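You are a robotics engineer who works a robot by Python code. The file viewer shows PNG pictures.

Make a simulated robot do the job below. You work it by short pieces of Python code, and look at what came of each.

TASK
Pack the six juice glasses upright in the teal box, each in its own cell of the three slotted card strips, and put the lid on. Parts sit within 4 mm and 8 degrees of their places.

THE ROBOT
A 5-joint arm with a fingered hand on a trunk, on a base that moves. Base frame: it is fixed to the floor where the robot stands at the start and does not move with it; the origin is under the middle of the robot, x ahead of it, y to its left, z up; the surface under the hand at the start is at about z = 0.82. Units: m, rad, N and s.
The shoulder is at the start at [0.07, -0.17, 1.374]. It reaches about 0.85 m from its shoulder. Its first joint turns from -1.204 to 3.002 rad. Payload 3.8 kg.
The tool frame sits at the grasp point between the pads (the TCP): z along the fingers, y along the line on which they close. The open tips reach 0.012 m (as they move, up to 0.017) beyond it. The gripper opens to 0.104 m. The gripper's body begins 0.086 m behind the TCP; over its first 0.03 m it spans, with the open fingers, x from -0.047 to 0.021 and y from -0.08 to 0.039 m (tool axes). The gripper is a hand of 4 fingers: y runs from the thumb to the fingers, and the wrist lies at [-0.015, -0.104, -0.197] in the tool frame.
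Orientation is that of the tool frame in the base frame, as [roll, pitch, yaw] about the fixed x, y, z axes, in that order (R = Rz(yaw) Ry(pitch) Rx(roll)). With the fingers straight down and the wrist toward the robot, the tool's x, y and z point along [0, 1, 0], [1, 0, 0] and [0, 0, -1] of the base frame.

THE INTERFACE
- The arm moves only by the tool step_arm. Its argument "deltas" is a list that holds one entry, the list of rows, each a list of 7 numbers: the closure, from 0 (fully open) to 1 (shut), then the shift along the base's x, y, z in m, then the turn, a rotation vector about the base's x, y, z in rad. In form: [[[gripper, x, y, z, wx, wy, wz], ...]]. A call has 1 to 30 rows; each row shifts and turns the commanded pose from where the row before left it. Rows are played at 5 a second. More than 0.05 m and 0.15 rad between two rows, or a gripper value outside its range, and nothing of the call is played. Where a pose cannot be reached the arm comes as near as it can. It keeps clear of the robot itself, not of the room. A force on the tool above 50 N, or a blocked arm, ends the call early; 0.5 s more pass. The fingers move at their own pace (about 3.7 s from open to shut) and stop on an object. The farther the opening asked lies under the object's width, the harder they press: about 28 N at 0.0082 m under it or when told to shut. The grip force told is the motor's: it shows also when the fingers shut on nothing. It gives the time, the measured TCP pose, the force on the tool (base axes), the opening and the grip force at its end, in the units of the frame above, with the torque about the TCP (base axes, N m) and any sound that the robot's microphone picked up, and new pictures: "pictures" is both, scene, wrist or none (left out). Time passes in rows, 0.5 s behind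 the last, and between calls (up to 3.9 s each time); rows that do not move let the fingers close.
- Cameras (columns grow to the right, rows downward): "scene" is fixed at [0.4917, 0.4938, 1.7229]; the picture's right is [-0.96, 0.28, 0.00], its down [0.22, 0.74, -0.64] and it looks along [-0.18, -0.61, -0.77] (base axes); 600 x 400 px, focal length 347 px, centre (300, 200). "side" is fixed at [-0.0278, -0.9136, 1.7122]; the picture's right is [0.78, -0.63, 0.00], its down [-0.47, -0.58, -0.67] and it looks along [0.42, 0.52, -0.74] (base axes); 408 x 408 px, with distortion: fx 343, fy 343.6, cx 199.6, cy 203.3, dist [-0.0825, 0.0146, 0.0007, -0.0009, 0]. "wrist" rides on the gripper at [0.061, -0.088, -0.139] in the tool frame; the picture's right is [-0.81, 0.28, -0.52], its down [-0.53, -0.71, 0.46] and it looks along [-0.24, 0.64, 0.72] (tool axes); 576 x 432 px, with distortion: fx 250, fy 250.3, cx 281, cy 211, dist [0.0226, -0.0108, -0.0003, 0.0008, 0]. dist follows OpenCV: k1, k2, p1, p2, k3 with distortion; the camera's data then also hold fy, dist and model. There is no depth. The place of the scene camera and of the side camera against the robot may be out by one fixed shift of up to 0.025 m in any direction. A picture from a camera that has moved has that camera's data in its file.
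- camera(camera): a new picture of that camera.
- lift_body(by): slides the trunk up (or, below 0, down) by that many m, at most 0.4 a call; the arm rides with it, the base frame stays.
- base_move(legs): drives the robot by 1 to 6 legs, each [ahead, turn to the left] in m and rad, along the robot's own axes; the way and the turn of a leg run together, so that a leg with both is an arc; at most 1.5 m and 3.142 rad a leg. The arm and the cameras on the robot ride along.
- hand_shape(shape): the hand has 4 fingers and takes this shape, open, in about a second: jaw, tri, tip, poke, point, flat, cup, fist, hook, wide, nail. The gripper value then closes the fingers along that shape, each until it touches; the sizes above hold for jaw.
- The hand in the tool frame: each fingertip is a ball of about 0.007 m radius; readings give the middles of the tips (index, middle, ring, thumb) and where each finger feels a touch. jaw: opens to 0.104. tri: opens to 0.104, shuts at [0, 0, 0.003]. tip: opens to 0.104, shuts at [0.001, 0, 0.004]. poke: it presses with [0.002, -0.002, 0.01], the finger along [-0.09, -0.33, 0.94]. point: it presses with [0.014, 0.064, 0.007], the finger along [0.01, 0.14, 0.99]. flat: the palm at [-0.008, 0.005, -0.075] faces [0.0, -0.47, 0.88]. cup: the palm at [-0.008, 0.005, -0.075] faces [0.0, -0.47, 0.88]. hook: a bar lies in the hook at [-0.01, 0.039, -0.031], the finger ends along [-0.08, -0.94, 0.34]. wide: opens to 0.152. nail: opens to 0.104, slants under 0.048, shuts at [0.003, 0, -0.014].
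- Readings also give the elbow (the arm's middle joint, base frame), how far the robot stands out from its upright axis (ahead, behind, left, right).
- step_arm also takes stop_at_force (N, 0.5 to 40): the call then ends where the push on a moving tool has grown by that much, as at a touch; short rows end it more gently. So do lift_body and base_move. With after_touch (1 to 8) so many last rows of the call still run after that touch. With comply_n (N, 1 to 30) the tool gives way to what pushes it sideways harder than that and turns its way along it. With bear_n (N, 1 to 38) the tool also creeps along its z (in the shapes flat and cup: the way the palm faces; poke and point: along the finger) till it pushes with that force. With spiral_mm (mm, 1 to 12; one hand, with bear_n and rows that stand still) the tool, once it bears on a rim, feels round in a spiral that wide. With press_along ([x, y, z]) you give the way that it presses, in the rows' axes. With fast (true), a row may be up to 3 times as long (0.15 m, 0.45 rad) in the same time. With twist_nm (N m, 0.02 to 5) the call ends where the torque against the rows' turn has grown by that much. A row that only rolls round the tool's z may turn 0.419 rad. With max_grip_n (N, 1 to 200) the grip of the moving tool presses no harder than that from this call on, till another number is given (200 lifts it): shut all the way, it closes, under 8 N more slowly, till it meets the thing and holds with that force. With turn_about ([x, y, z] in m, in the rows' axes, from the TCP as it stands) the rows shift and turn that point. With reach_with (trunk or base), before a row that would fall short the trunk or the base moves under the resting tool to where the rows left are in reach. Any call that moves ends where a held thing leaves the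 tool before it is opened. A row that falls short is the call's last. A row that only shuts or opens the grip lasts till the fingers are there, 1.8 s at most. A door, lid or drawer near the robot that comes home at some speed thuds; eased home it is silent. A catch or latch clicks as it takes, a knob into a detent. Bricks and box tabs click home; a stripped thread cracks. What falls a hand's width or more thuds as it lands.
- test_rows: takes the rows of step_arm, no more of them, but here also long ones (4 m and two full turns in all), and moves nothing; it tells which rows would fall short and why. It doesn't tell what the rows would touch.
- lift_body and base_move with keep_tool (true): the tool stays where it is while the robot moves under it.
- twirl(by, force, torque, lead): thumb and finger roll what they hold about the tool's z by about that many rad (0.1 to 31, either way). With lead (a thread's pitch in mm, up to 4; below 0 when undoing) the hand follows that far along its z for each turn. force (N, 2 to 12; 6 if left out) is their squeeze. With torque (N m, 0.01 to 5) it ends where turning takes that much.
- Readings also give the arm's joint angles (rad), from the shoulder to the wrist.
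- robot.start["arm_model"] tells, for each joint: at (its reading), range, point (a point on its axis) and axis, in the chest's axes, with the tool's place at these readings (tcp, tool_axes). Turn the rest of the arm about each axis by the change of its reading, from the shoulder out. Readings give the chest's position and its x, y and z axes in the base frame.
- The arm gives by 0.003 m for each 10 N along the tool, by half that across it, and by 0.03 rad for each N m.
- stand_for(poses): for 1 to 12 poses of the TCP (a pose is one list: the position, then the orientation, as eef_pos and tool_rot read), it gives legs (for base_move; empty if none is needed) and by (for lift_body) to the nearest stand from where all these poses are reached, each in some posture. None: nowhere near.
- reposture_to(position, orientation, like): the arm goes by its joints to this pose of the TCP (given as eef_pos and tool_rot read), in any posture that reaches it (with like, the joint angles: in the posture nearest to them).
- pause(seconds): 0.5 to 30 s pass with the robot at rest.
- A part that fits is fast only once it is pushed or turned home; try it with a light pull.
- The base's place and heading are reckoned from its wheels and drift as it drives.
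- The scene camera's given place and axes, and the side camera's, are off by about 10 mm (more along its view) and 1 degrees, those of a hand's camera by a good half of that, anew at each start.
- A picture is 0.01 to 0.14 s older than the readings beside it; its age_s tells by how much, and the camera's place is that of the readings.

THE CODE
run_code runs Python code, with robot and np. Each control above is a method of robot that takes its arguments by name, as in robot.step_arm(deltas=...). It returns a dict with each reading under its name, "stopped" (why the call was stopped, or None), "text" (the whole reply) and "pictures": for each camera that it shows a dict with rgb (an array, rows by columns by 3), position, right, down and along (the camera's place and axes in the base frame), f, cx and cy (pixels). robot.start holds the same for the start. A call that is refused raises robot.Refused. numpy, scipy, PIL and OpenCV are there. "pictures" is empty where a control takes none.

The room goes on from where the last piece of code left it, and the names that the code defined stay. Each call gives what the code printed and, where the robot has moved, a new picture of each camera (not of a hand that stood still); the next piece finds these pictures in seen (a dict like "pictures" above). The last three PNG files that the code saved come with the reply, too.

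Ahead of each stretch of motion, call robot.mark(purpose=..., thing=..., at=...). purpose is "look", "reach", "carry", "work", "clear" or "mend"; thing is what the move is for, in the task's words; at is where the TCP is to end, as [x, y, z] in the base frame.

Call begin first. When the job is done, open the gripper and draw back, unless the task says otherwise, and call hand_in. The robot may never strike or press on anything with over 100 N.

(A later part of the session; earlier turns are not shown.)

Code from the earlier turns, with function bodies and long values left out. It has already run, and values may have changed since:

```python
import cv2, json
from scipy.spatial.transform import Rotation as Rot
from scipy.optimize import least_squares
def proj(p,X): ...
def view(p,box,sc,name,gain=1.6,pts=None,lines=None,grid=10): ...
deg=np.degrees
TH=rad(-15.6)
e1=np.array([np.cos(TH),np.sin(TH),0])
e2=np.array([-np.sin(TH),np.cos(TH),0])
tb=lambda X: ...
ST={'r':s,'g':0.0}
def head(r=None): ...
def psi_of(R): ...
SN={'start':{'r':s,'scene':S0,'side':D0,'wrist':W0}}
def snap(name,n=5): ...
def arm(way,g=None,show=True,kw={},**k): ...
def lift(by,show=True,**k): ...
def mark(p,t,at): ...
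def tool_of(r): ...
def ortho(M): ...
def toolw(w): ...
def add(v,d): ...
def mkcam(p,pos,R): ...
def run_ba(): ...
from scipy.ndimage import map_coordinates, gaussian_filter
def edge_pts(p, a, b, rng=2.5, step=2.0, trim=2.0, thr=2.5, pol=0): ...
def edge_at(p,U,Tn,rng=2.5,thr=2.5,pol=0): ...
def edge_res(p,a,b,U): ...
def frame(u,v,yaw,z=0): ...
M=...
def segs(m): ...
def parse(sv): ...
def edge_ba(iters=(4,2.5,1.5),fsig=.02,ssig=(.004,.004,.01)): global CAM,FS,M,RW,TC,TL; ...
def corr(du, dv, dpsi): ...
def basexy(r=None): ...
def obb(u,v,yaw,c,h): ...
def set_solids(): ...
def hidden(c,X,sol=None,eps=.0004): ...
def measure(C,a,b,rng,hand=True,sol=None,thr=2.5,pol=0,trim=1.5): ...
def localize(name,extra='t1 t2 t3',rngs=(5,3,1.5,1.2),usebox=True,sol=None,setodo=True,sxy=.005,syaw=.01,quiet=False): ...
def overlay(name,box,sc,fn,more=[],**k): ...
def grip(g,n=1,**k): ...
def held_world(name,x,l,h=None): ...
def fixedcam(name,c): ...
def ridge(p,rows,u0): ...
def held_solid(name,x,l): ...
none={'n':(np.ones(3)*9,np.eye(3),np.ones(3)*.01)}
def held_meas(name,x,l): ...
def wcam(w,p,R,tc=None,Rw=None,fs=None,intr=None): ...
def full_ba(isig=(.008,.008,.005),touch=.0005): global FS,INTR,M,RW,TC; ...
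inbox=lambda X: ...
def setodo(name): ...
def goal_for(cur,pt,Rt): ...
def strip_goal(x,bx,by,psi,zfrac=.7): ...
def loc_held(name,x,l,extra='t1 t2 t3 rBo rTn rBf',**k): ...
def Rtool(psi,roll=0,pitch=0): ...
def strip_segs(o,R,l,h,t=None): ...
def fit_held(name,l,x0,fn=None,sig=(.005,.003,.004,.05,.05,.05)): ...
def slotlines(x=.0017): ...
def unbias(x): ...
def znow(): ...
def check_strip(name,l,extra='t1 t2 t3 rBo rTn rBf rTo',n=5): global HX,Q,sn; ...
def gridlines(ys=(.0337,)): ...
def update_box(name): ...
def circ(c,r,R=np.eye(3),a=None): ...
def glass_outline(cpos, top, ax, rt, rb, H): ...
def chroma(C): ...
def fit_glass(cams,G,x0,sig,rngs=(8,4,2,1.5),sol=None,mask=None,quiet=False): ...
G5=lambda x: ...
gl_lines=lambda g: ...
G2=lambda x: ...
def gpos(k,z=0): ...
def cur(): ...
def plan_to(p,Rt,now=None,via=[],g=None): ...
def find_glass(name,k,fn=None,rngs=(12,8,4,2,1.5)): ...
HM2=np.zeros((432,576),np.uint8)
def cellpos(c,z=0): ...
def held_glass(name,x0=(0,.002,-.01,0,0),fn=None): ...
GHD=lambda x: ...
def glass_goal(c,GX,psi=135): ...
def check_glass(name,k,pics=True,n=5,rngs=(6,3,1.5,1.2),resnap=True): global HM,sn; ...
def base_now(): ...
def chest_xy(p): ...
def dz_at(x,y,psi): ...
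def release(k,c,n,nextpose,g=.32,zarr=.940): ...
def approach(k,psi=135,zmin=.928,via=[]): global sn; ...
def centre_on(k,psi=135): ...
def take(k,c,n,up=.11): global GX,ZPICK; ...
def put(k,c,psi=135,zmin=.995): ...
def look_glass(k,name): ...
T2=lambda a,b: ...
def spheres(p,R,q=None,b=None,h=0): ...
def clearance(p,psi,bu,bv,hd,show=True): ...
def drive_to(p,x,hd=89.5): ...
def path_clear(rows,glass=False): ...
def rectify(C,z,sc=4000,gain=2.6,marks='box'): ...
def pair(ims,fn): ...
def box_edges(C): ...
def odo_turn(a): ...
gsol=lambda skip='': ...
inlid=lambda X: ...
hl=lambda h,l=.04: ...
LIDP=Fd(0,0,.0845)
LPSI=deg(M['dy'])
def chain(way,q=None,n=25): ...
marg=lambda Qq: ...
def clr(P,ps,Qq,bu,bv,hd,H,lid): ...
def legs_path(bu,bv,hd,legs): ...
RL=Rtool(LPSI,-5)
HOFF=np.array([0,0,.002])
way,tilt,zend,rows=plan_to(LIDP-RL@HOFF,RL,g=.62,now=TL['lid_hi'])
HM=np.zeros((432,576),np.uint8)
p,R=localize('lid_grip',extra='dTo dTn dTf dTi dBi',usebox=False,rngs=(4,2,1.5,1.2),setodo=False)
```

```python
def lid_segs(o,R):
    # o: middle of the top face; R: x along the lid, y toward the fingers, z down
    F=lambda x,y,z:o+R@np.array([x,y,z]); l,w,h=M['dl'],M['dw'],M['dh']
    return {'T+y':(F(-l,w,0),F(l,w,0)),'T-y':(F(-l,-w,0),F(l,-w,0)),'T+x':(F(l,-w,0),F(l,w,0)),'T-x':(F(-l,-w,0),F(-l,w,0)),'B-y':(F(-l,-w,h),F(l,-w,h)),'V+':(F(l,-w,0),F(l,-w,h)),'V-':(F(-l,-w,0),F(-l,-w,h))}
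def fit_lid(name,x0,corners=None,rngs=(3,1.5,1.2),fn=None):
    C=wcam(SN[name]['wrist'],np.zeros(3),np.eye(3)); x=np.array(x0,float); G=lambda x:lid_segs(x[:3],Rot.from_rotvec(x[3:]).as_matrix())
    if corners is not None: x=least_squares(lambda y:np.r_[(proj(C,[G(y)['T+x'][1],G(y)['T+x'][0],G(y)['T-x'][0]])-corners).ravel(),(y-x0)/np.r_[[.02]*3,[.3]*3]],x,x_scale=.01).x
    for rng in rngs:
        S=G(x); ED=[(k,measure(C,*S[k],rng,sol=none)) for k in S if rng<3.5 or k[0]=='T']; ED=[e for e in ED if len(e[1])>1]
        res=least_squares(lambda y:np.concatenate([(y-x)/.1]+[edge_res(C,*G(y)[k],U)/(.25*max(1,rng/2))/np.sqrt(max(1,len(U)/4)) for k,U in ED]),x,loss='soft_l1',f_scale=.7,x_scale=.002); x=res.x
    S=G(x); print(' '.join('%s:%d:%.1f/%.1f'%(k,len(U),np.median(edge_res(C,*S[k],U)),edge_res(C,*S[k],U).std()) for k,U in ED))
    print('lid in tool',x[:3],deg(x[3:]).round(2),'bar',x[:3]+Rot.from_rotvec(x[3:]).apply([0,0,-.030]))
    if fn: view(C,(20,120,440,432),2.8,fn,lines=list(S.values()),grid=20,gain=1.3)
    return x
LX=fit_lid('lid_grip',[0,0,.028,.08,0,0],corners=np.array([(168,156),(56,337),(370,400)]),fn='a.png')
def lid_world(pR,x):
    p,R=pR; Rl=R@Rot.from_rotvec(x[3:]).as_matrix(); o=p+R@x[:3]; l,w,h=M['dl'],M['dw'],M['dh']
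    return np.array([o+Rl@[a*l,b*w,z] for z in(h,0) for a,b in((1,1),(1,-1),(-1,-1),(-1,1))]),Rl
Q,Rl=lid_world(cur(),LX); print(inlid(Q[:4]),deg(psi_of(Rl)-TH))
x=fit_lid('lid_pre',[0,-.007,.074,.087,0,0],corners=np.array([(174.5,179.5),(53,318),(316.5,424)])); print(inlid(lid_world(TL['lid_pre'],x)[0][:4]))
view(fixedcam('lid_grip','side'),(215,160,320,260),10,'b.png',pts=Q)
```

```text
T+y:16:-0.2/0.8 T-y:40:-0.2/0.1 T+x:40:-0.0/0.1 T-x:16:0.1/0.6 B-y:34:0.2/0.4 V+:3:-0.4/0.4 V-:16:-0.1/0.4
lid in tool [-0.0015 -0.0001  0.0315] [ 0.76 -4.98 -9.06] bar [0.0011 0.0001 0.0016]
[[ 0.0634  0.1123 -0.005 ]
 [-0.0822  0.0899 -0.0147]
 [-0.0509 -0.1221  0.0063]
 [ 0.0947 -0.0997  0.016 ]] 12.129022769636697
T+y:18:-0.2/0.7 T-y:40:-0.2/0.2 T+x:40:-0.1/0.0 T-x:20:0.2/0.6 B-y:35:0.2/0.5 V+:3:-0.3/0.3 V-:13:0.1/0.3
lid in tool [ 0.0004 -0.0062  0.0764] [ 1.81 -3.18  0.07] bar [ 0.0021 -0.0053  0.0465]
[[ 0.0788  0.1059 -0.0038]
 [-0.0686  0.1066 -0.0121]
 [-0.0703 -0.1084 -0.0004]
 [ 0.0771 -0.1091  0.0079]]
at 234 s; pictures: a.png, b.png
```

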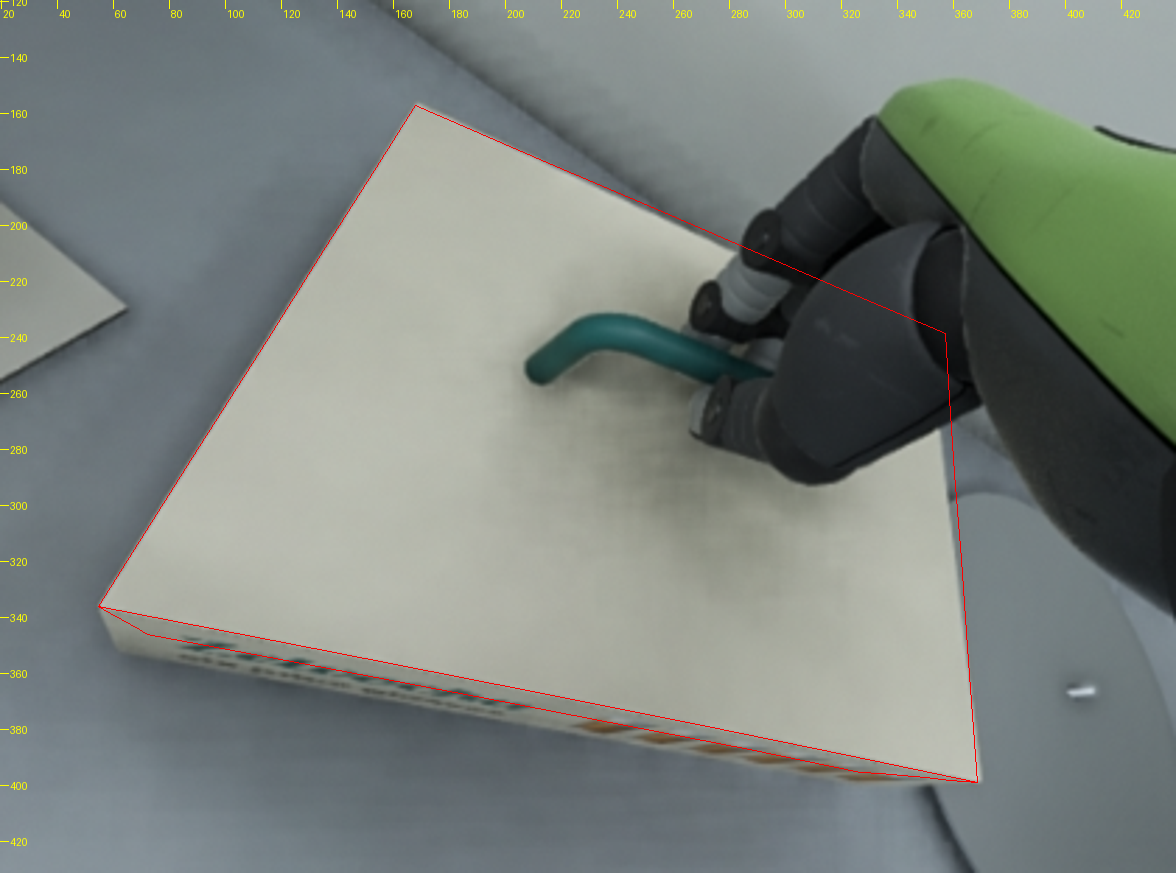

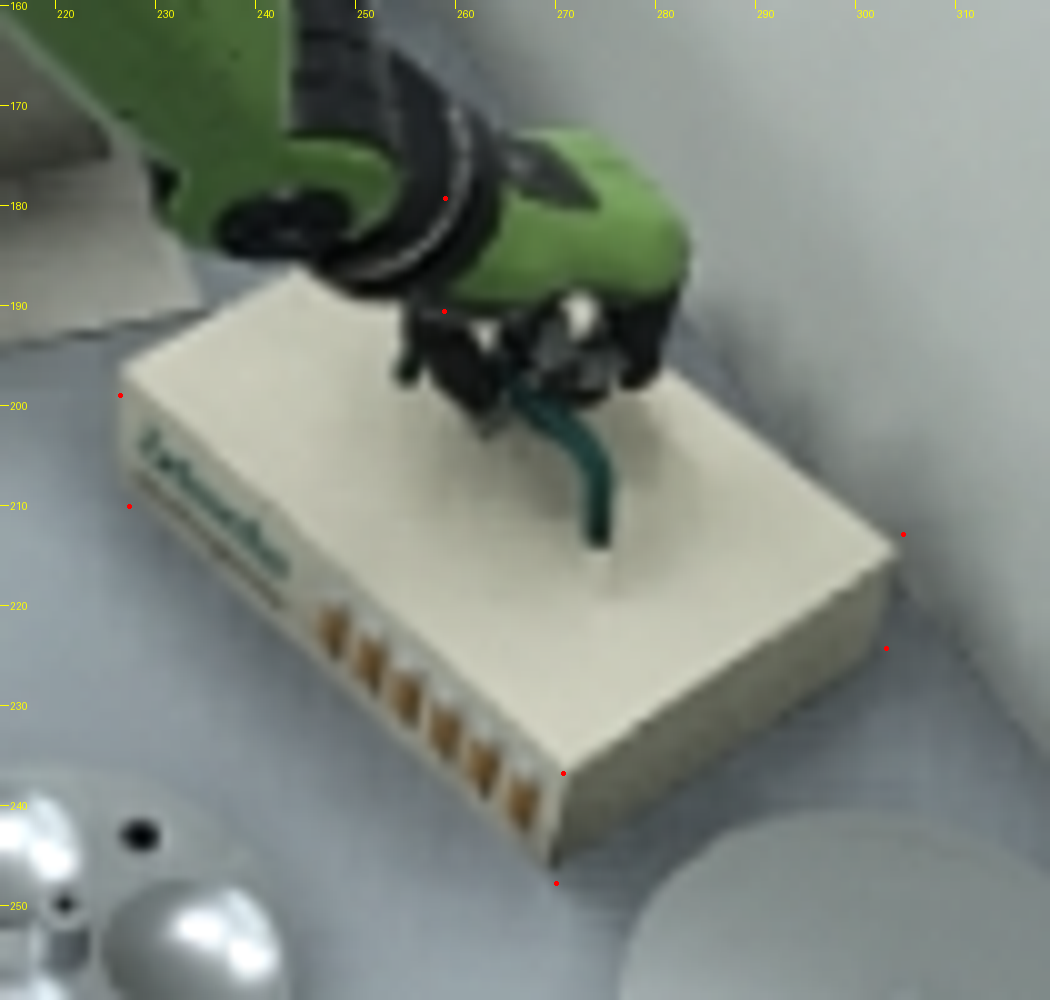

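```python
LX=fit_lid('lid_grip',[0,-.001,.026,.087,0,-.15],rngs=(10,7,4,4,2,1.2),fn='a.png')
Q,Rl=lid_world(cur(),LX); print(inlid(Q[:4]),deg(psi_of(Rl)-TH),tb(Q[:4]))
x=fit_lid('lid_pre',[0,-.007,.074,.087,0,0],rngs=(7,4,4,2,1.2)); print(inlid(lid_world(TL['lid_pre'],x)[0][:4]))
view(fixedcam('lid_grip','side'),(215,160,320,260),10,'b.png',pts=Q)
```

```text
T+y:23:-0.0/0.2 T-y:31:-0.2/0.5 T+x:39:-0.0/0.2 T-x:27:0.0/0.4 B-y:28:0.1/0.3 V-:8:0.3/0.3
lid in tool [-0.0034 -0.0024  0.0293] [ 3.08 -1.72 -9.62] bar [-0.0024 -0.0009 -0.0006]
[[ 0.0569  0.1143  0.0002]
 [-0.0887  0.0904 -0.0041]
 [-0.0542 -0.1219  0.0042]
 [ 0.0914 -0.0981  0.0086]] 12.823059121186475 [[ 0.7445 -0.1768  0.8163]
 [ 0.6007 -0.2096  0.8119]
 [ 0.6483 -0.4194  0.8203]
 [ 0.7921 -0.3866  0.8247]]
T+y:23:-0.1/0.2 T-y:28:-0.2/0.5 T+x:39:-0.0/0.2 T-x:28:0.1/0.4 B-y:35:0.1/0.2 V-:6:0.3/0.2
lid in tool [-0.0012 -0.0091  0.0736] [ 3.08 -0.37 -0.31] bar [-0.001  -0.0075  0.0436]
[[ 0.0734  0.1077  0.0022]
 [-0.0741  0.1073 -0.0028]
 [-0.0736 -0.108  -0.0016]
 [ 0.0739 -0.1076  0.0034]]
at 234 s; pictures: a.png, b.png
```

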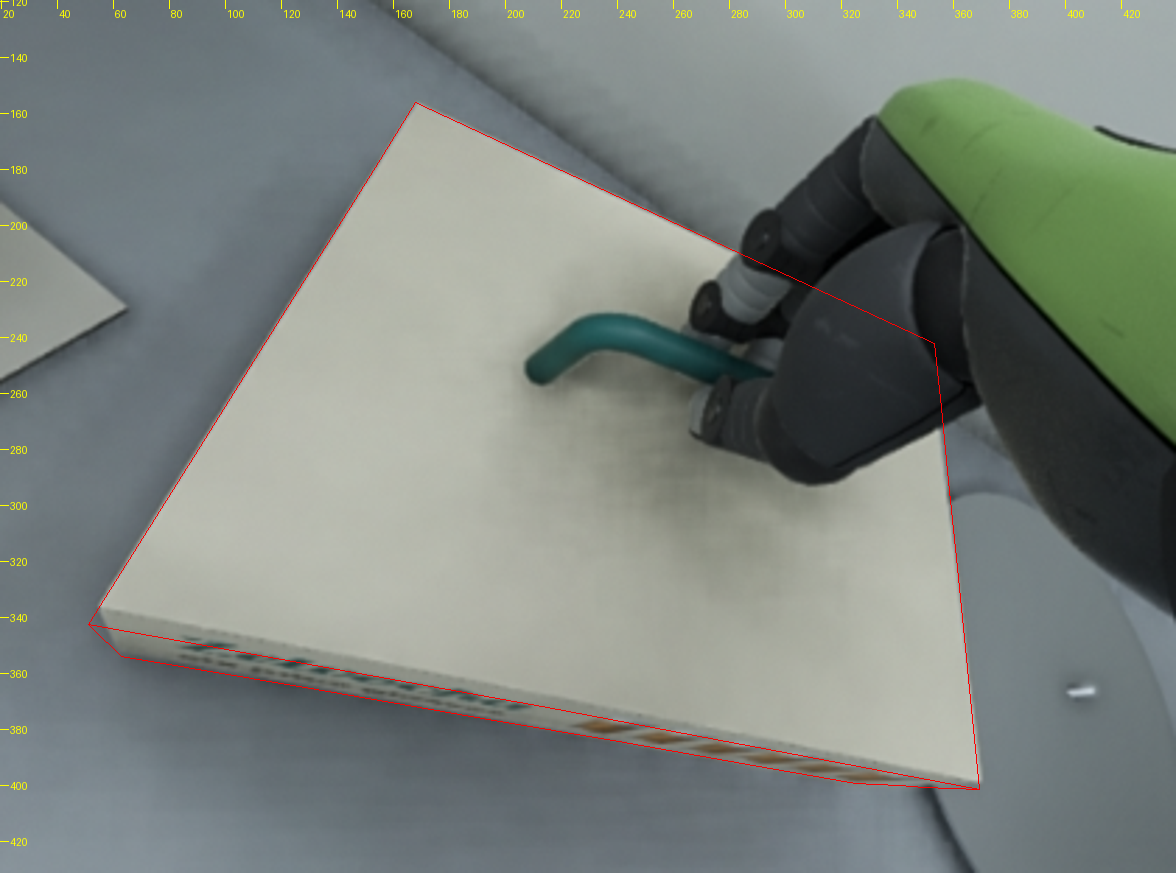

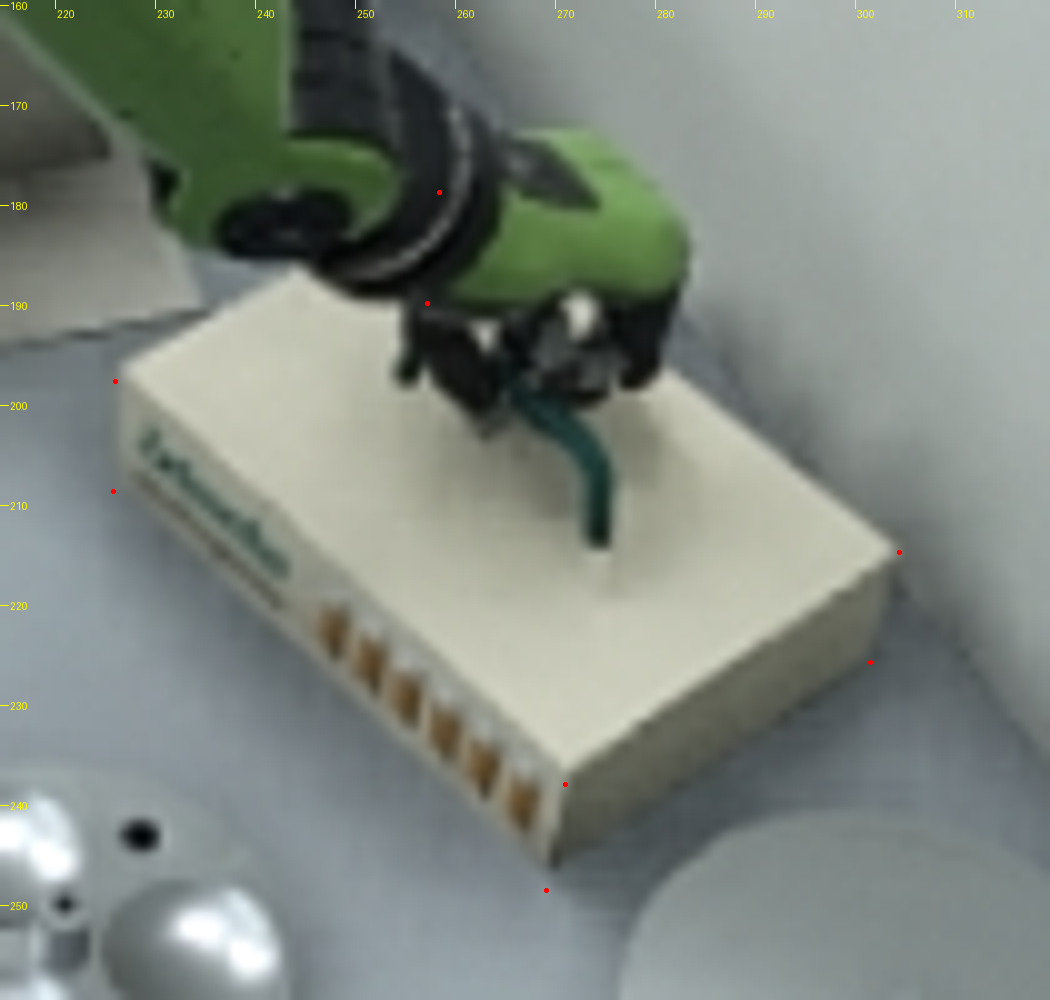

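```python
def first_edge(C,a,b,inside,rng=10,thr=4):
    X=np.linspace(a,b,44)[2:-2]; U=proj(C,X); T=proj(C,X+(b-a)*1e-3)-U; T/=np.linalg.norm(T,axis=1)[:,None]; N=np.c_[-T[:,1],T[:,0]]
    N*=np.sign(((U-proj(C,inside))*N).sum(1))[:,None]; o=np.arange(-rng,rng,.25); out=[]; g_=C['sm'].mean(2)
    for u,n in zip(U,N):
        if not(rng<u[0]<575-rng and rng<u[1]<428) or HM[int(u[1]),int(u[0])] or HM[int(u[1]-n[1]*rng),int(u[0]-n[0]*rng)]: continue
        pr=map_coordinates(g_,[u[1]+o*n[1],u[0]+o*n[0]],order=1,mode='nearest'); g=np.abs(pr[4:]-pr[:-4]); oo=o[2:-2]; i=np.where(g>thr)[0]
        if len(i)==0: continue
        i=i[0]; i=i+np.argmax(g[i:i+8])
        if 2<=i<len(g)-2:
            c=np.polyfit(oo[i-2:i+3],g[i-2:i+3],2)
            if c[0]<0: out.append(u+n*np.clip(-c[1]/2/c[0],oo[i]-.5,oo[i]+.5))
    return np.array(out).reshape(-1,2)
def fit_lid(name,x0,fn=None,rngs=(9,6,4,4,1.5,1.2)):
    C=wcam(SN[name]['wrist'],np.zeros(3),np.eye(3)); x=np.array(x0,float); G=lambda x:lid_segs(x[:3],Rot.from_rotvec(x[3:]).as_matrix())
    for rng in rngs:
        S=G(x); ED=[(k,first_edge(C,*S[k],x[:3],rng=max(rng+4,6)) if k=='T-y' or (k[0]=='T' and rng>5) else measure(C,*S[k],rng,sol=none)) for k in S if rng<3.5 or k[0]=='T']; ED=[e for e in ED if len(e[1])>1]
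        res=least_squares(lambda y:np.concatenate([(y-x)/.1]+[edge_res(C,*G(y)[k],U)/(.25*max(1,rng/2))/np.sqrt(max(1,len(U)/4)) for k,U in ED]),x,loss='soft_l1',f_scale=.7,x_scale=.002); x=res.x
    S=G(x); print(' '.join('%s:%d:%.1f/%.1f'%(k,len(U),np.median(edge_res(C,*S[k],U)),edge_res(C,*S[k],U).std()) for k,U in ED))
    print('lid in tool',x[:3],deg(x[3:]).round(2),'bar',x[:3]+Rot.from_rotvec(x[3:]).apply([0,0,-.030]))
    if fn: view(C,(20,120,440,432),2.6,fn,lines=list(S.values()),grid=20,gain=1.3)
    return x
LX=fit_lid('lid_grip',[0,-.001,.026,.087,0,-.15],fn='a.png')
Q,Rl=lid_world(cur(),LX); print(inlid(Q[:4]),deg(psi_of(Rl)-TH),tb(Q[:4]))
x=fit_lid('lid_pre',[0,-.007,.074,.087,0,0]); print(inlid(lid_world(TL['lid_pre'],x)[0][:4]))
```

```text
T+y:23:-0.0/0.1 T-y:40:-0.1/0.3 T+x:40:-0.1/0.2 T-x:27:0.0/0.1 B-y:36:-0.2/0.4 V+:8:-0.1/0.2 V-:20:0.3/0.5
lid in tool [-0.0033 -0.0004  0.0298] [ 4.92 -1.41 -9.48] bar [-0.0024  0.0021 -0.    ]
[[ 0.0573  0.1143 -0.0016]
 [-0.0884  0.0909 -0.0013]
 [-0.0542 -0.1216  0.0053]
 [ 0.0916 -0.0981  0.005 ]] 12.696732678699044 [[ 0.7449 -0.1767  0.8145]
 [ 0.6009 -0.2091  0.8148]
 [ 0.6482 -0.4191  0.8214]
 [ 0.7923 -0.3866  0.8211]]
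T+y:23:0.0/0.0 T-y:40:-0.0/0.2 T+x:40:-0.1/0.3 T-x:30:0.0/0.1 B-y:40:-0.1/0.4 V+:8:-0.1/0.2 V-:14:-0.1/0.4
lid in tool [-0.0015 -0.0071  0.0742] [ 5.2  -0.01 -0.13] bar [-0.0015 -0.0044  0.0443]
[[ 0.0738  0.1076 -0.0003]
 [-0.0738  0.1076  0.0002]
 [-0.0739 -0.1077 -0.    ]
 [ 0.0738 -0.1077 -0.0004]]
at 234 s; pictures: a.png
```

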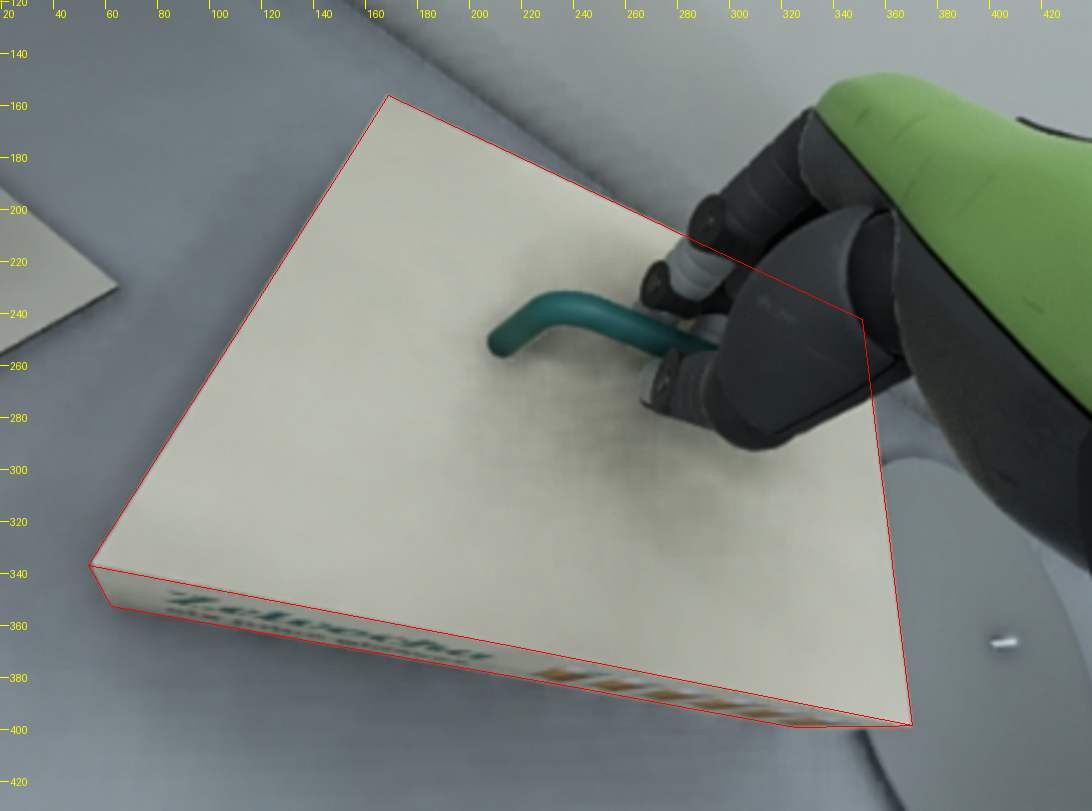

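```python
BC=M['bu']*e1+M['bv']*e2
mark('carry','lid',BC+[0,0,.945])
lift(.03); snap('lid_up1',4); LX=fit_lid('lid_up1',LX,fn='a.png'); Q,Rl=lid_world(cur(),LX); print(tb(Q[:4]),deg(psi_of(Rl)-TH))
```

```text
{'stopped': None, 'clock': 235.5, 'eef_pos': [0.582, -0.4918, 0.9328], 'tool_rot': [3.055, -0.001, 1.322], 'force': [0.1, -0.2, -1.0], 'wrist_torque': [0.02, 0.02, 0.01], 'opening': 0.0001, 'finger_force': 11.3, 'fingertips': [[0.009, 0.0039, 0.0038], [-0.0097, 0.0041, 0.002], [-0.0252, -0.0043, -0.066], [-0.0016, -0.0048, 0.0017]], 'touch': [[0.0079, 0.0033, -0.0058], None, None, [-0.0005, -0.0037, -0.004]], 'joint angles': [-1.019, 2.527, 0.0, 1.506, 0.0, -0.147, 2.674], 'robot x, y, heading': [-0.0161, -0.0517, -0.065], 'chest position': [-0.0138, -0.052, 1.2193]}
T+y:8:0.0/1.0 T-y:40:0.0/0.1 T+x:36:0.0/0.1 B-y:38:0.0/0.1 V-:20:-0.0/0.1
lid in tool [-0.0125  0.0064  0.0301] [  4.44   4.23 -22.77] bar [-0.0142  0.0091  0.0003]
[[ 0.7219 -0.1726  0.8555]
 [ 0.5895 -0.2377  0.8527]
 [ 0.6846 -0.4305  0.841 ]
 [ 0.817  -0.3654  0.8438]] 26.216879475096203
at 236 s; pictures: scene, wrist, side, a.png
```

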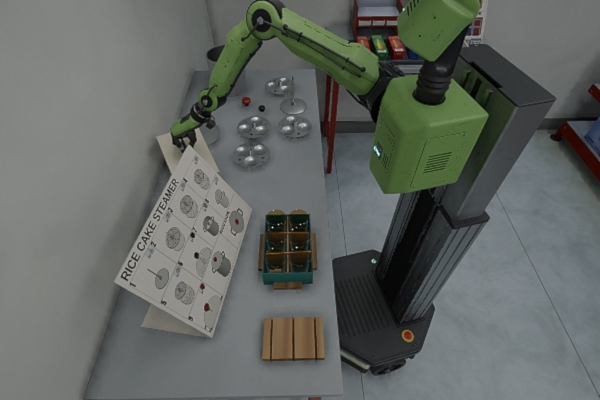

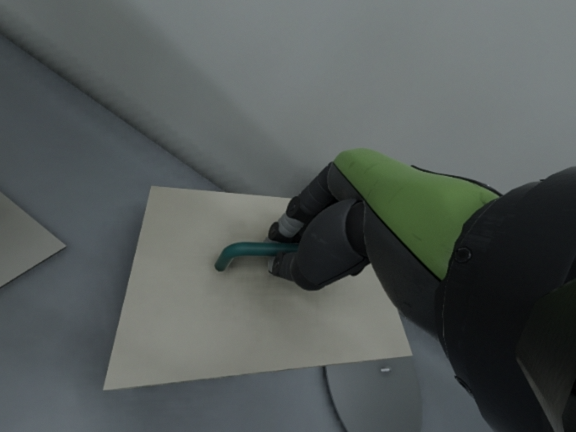

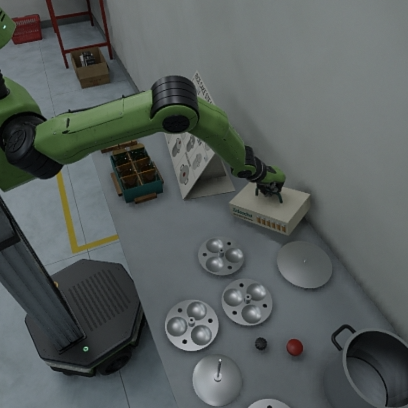

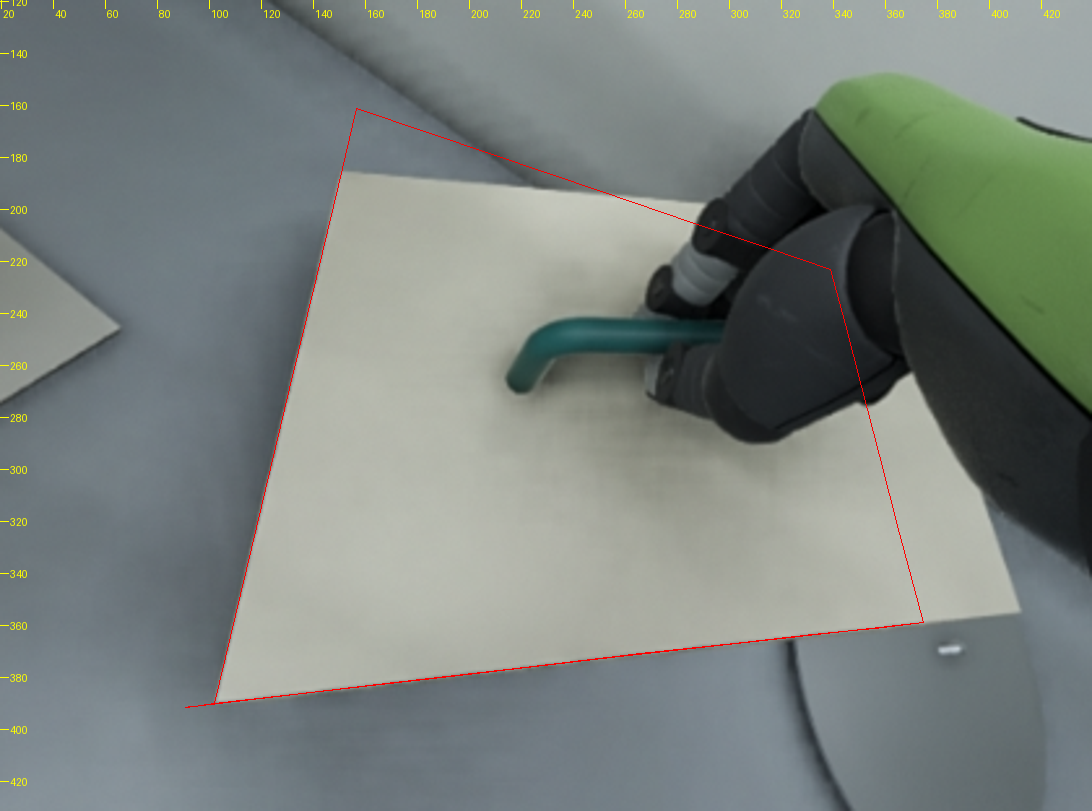

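```python
import inspect
snap('lid_up2',3)
from PIL import Image
print(SN['lid_up2'].keys() if isinstance(SN['lid_up2'],dict) else type(SN['lid_up2']))
for c in ['scene','side','wrist']:
    r=robot.camera(camera=c)
    im=Image.fromarray(r['pictures'][c]['rgb'])
    im=im.resize((im.width*2,im.height*2),Image.LANCZOS)
    im.save(f'now_{c}.png')
print(ST['r']['text'])
```

```text
dict_keys(['r', 'scene', 'side', 'wrist'])
clock: 235.5
eef_pos: [0.582, -0.4918, 0.9328]
tool_rot: [3.055, -0.001, 1.322]
force: [0.1, -0.2, -1.0]
wrist_torque: [0.02, 0.02, 0.01]
opening: 0.0001
finger_force: 11.3
shape: tri
fingertips: [[0.009, 0.0039, 0.0038], [-0.0097, 0.0041, 0.002], [-0.0252, -0.0043, -0.066], [-0.0016, -0.0048, 0.0017]]
touch: [[0.0079, 0.0033, -0.0058], -, -, [-0.0005, -0.0037, -0.004]]
joint angles: [-1.019, 2.527, 0.0, 1.506, 0.0, -0.147, 2.674]
elbow: [0.2835, -0.4392, 1.3395]
trunk travel left (down, up): [-0.672, 0.268]
robot x, y, heading: [-0.0161, -0.0517, -0.065]
stands out: [0.667, 0.272, 0.309, 0.452]
chest position: [-0.0138, -0.052, 1.2193]
chest axes: [[0.9979, -0.0655, -0.0004], [0.0655, 0.9979, 0.0006], [0.0003, -0.0006, 1.0]]
at 236 s; pictures: now_scene.png, now_side.png, now_wrist.png
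```

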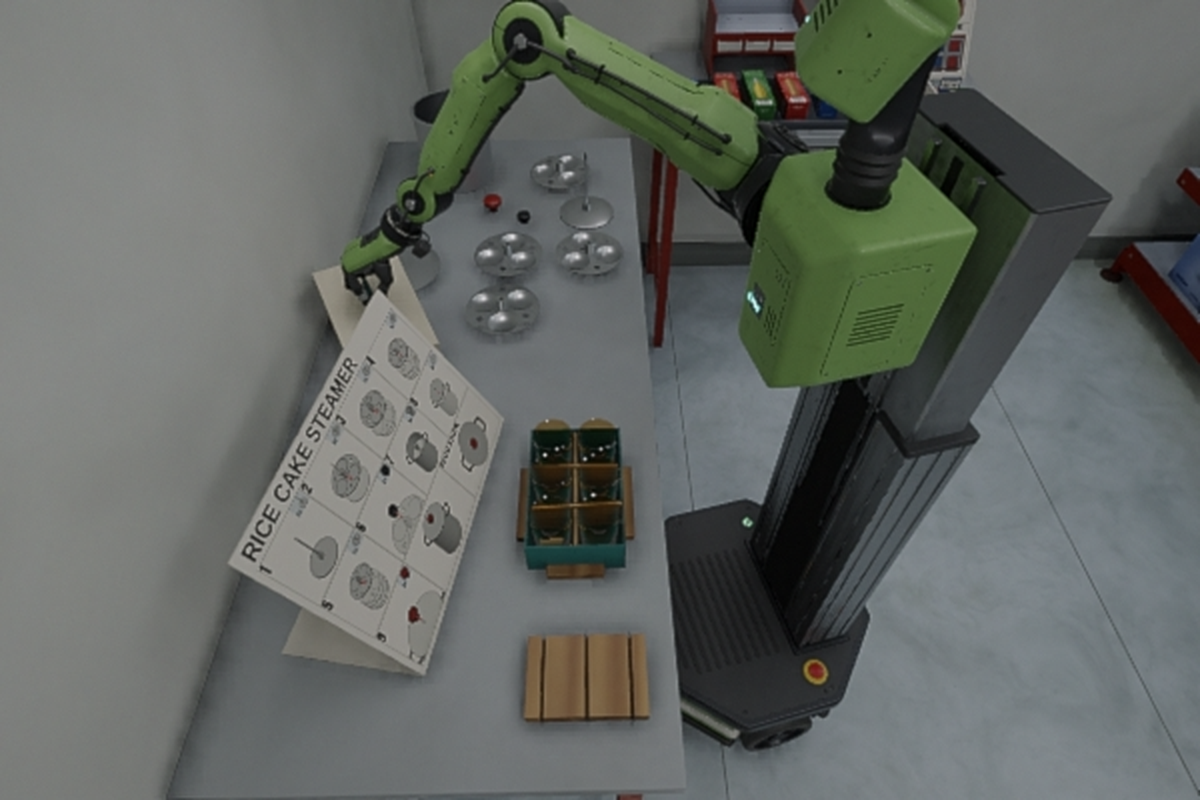

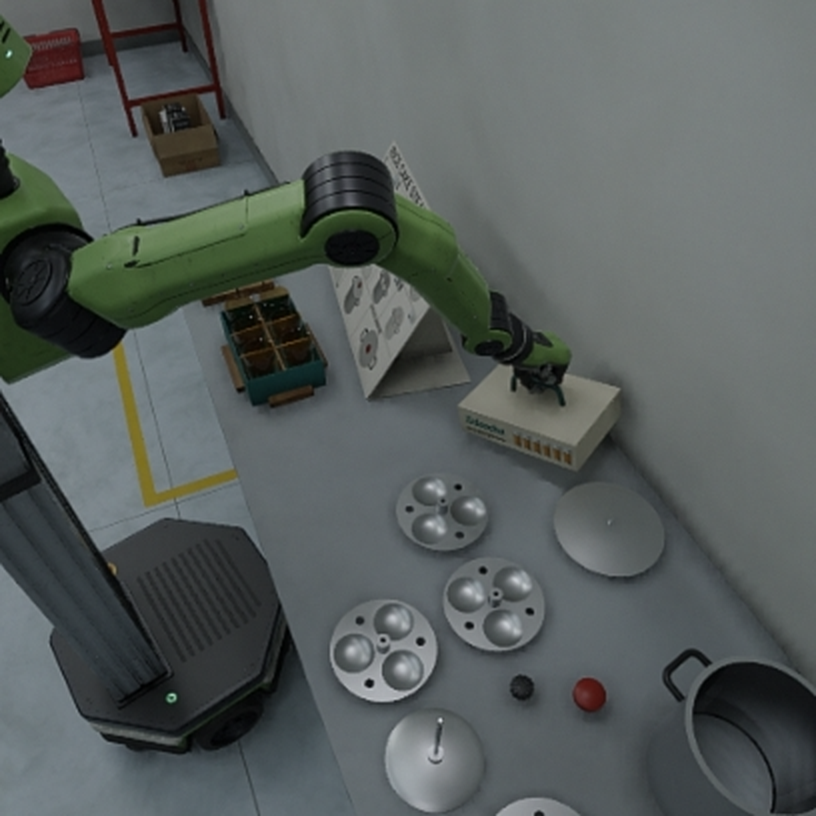

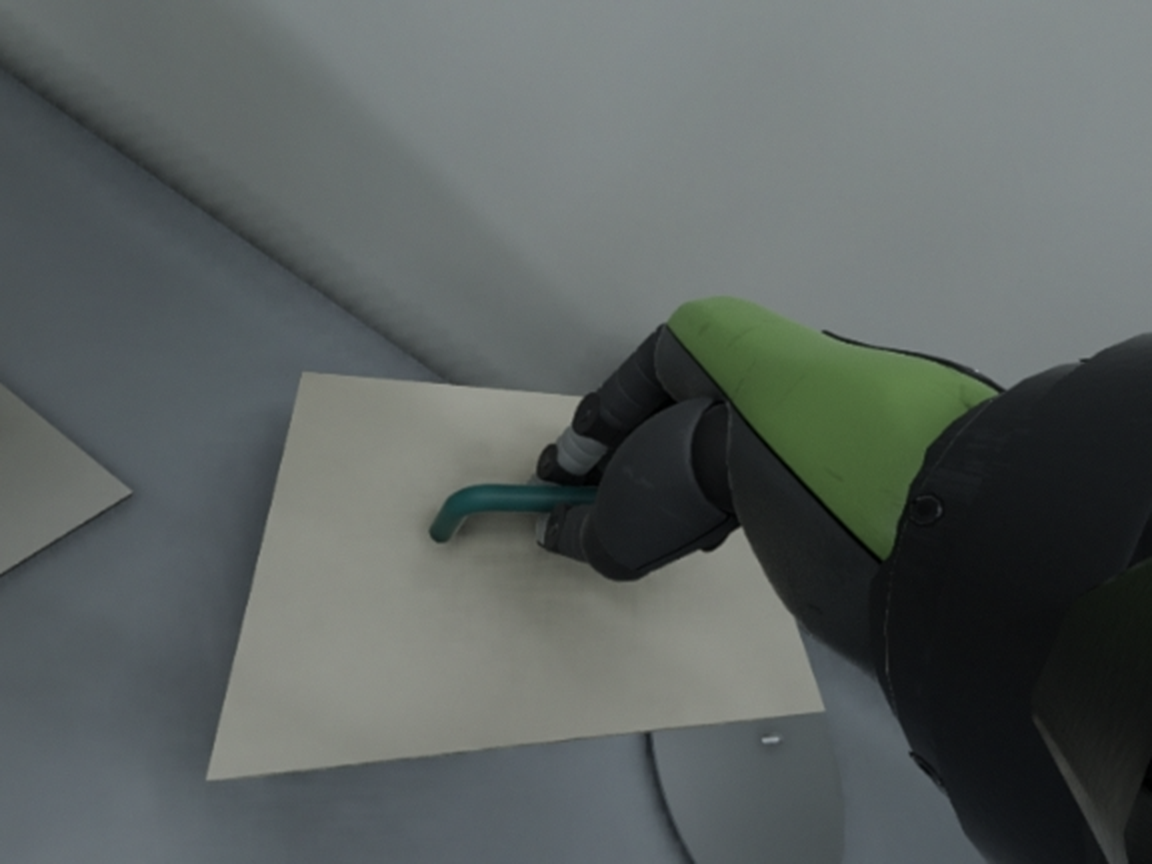

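```python
print({k:np.round(v,4) for k,v in M.items()})
C=wcam(SN['lid_up2']['wrist'],np.zeros(3),np.eye(3))
l,w,h=M['dl'],M['dw'],M['dh']
U=np.array([[151,185.5],[102.5,389.5],[412,355]])
def f(x):
    Rl=Rot.from_rotvec(x[3:]).as_matrix()
    P=np.array([x[:3]+Rl@[a*l,b*w,0] for a,b in ((1,1),(1,-1),(-1,-1))])
    return np.concatenate([(np.array([proj(C,p) for p in P]).reshape(3,2)-U).ravel()])
r=least_squares(f,[0,0,.028,.08,0,-.55]); print(r.x[:3],deg(r.x[3:]),r.fun)
XL0=r.x
```

```text
{'z0': np.float64(0.8161), 'bu': np.float64(0.3535), 'bv': np.float64(0.0506), 'by': np.float64(0.0045), 'bw': np.float64(0.0691), 'bl': np.float64(0.1026), 'bh': np.float64(0.0605), 'ru': np.float64(0.3396), 'rv': np.float64(0.3079), 'ry': np.float64(-0.0045), 'rw': np.float64(0.0756), 'rl': np.float64(0.0502), 'rh': np.float64(0.0208), 'Lu': np.float64(0.3944), 'Lv': np.float64(0.3077), 'Ly': np.float64(-0.0007), 'Ll': np.float64(0.0987), 'Mu': np.float64(0.3389), 'Mv': np.float64(0.3076), 'My': np.float64(0.001), 'Iu': np.float64(0.2832), 'Iv': np.float64(0.3075), 'Iy': np.float64(-0.0007), 'Sl': np.float64(0.065), 'st': np.float64(0.0017), 'sh': np.float64(0.061), 'sb': np.float64(0.0039), 'du': np.float64(0.6948), 'dv': np.float64(-0.2943), 'dy': np.float64(0.0619), 'dw': np.float64(0.0738), 'dl': np.float64(0.1077), 'dh': np.float64(0.0552), 'tu': np.float64(0.2244), 'tv': np.float64(0.4334), 'ty': np.float64(-0.0009), 'bt': np.float64(0.0035)}
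[-0.0093  0.0057  0.0248] [ -0.2411 -16.5911 -23.2825] [ 0.  0. -0.  0.  0.  0.]
at 236 s; pictures: none, as the robot has not moved
```

```python
Cs=fixedcam('lid_up2','side'); Cc=fixedcam('lid_up2','scene')
XL=fit_lid('lid_up2',XL0,fn='w.png',rngs=(6,4,4))
pR=cur()
P8,Rl=lid_world(pR,XL)
print(np.array([tb(p) for p in P8]), 'tilt',deg(tb(Rl[:,2])[:2]))
def lid_lines(P8): return [[P8[i],P8[(i+1)%4]] for i in range(4)]+[[P8[4+i],P8[4+(i+1)%4]] for i in range(4)]+[[P8[i],P8[i+4]] for i in range(4)]
view(Cs,(210,150,330,250),9,'s.png',lines=lid_lines(P8),gain=1.4)
view(Cc,(140,100,240,190),9,'c.png',lines=lid_lines(P8),gain=1.4)
```

```text
T+y:25:0.0/0.1 T-y:40:0.0/0.1 T+x:40:-0.0/0.1 T-x:8:0.0/0.0
lid in tool [-0.0095  0.0055  0.0244] [  0.32 -16.25 -23.29] bar [-0.0013  0.004  -0.0044]
[[ 0.7317 -0.1915  0.8251]
 [ 0.5993 -0.2566  0.8224]
 [ 0.6888 -0.4413  0.8876]
 [ 0.8213 -0.3761  0.8903]
 [ 0.7235 -0.1769  0.8777]
 [ 0.5911 -0.2421  0.875 ]
 [ 0.6806 -0.4267  0.9402]
 [ 0.813  -0.3615  0.9429]] tilt [  8.5593 -15.1314]
at 236 s; pictures: w.png, s.png, c.png
```

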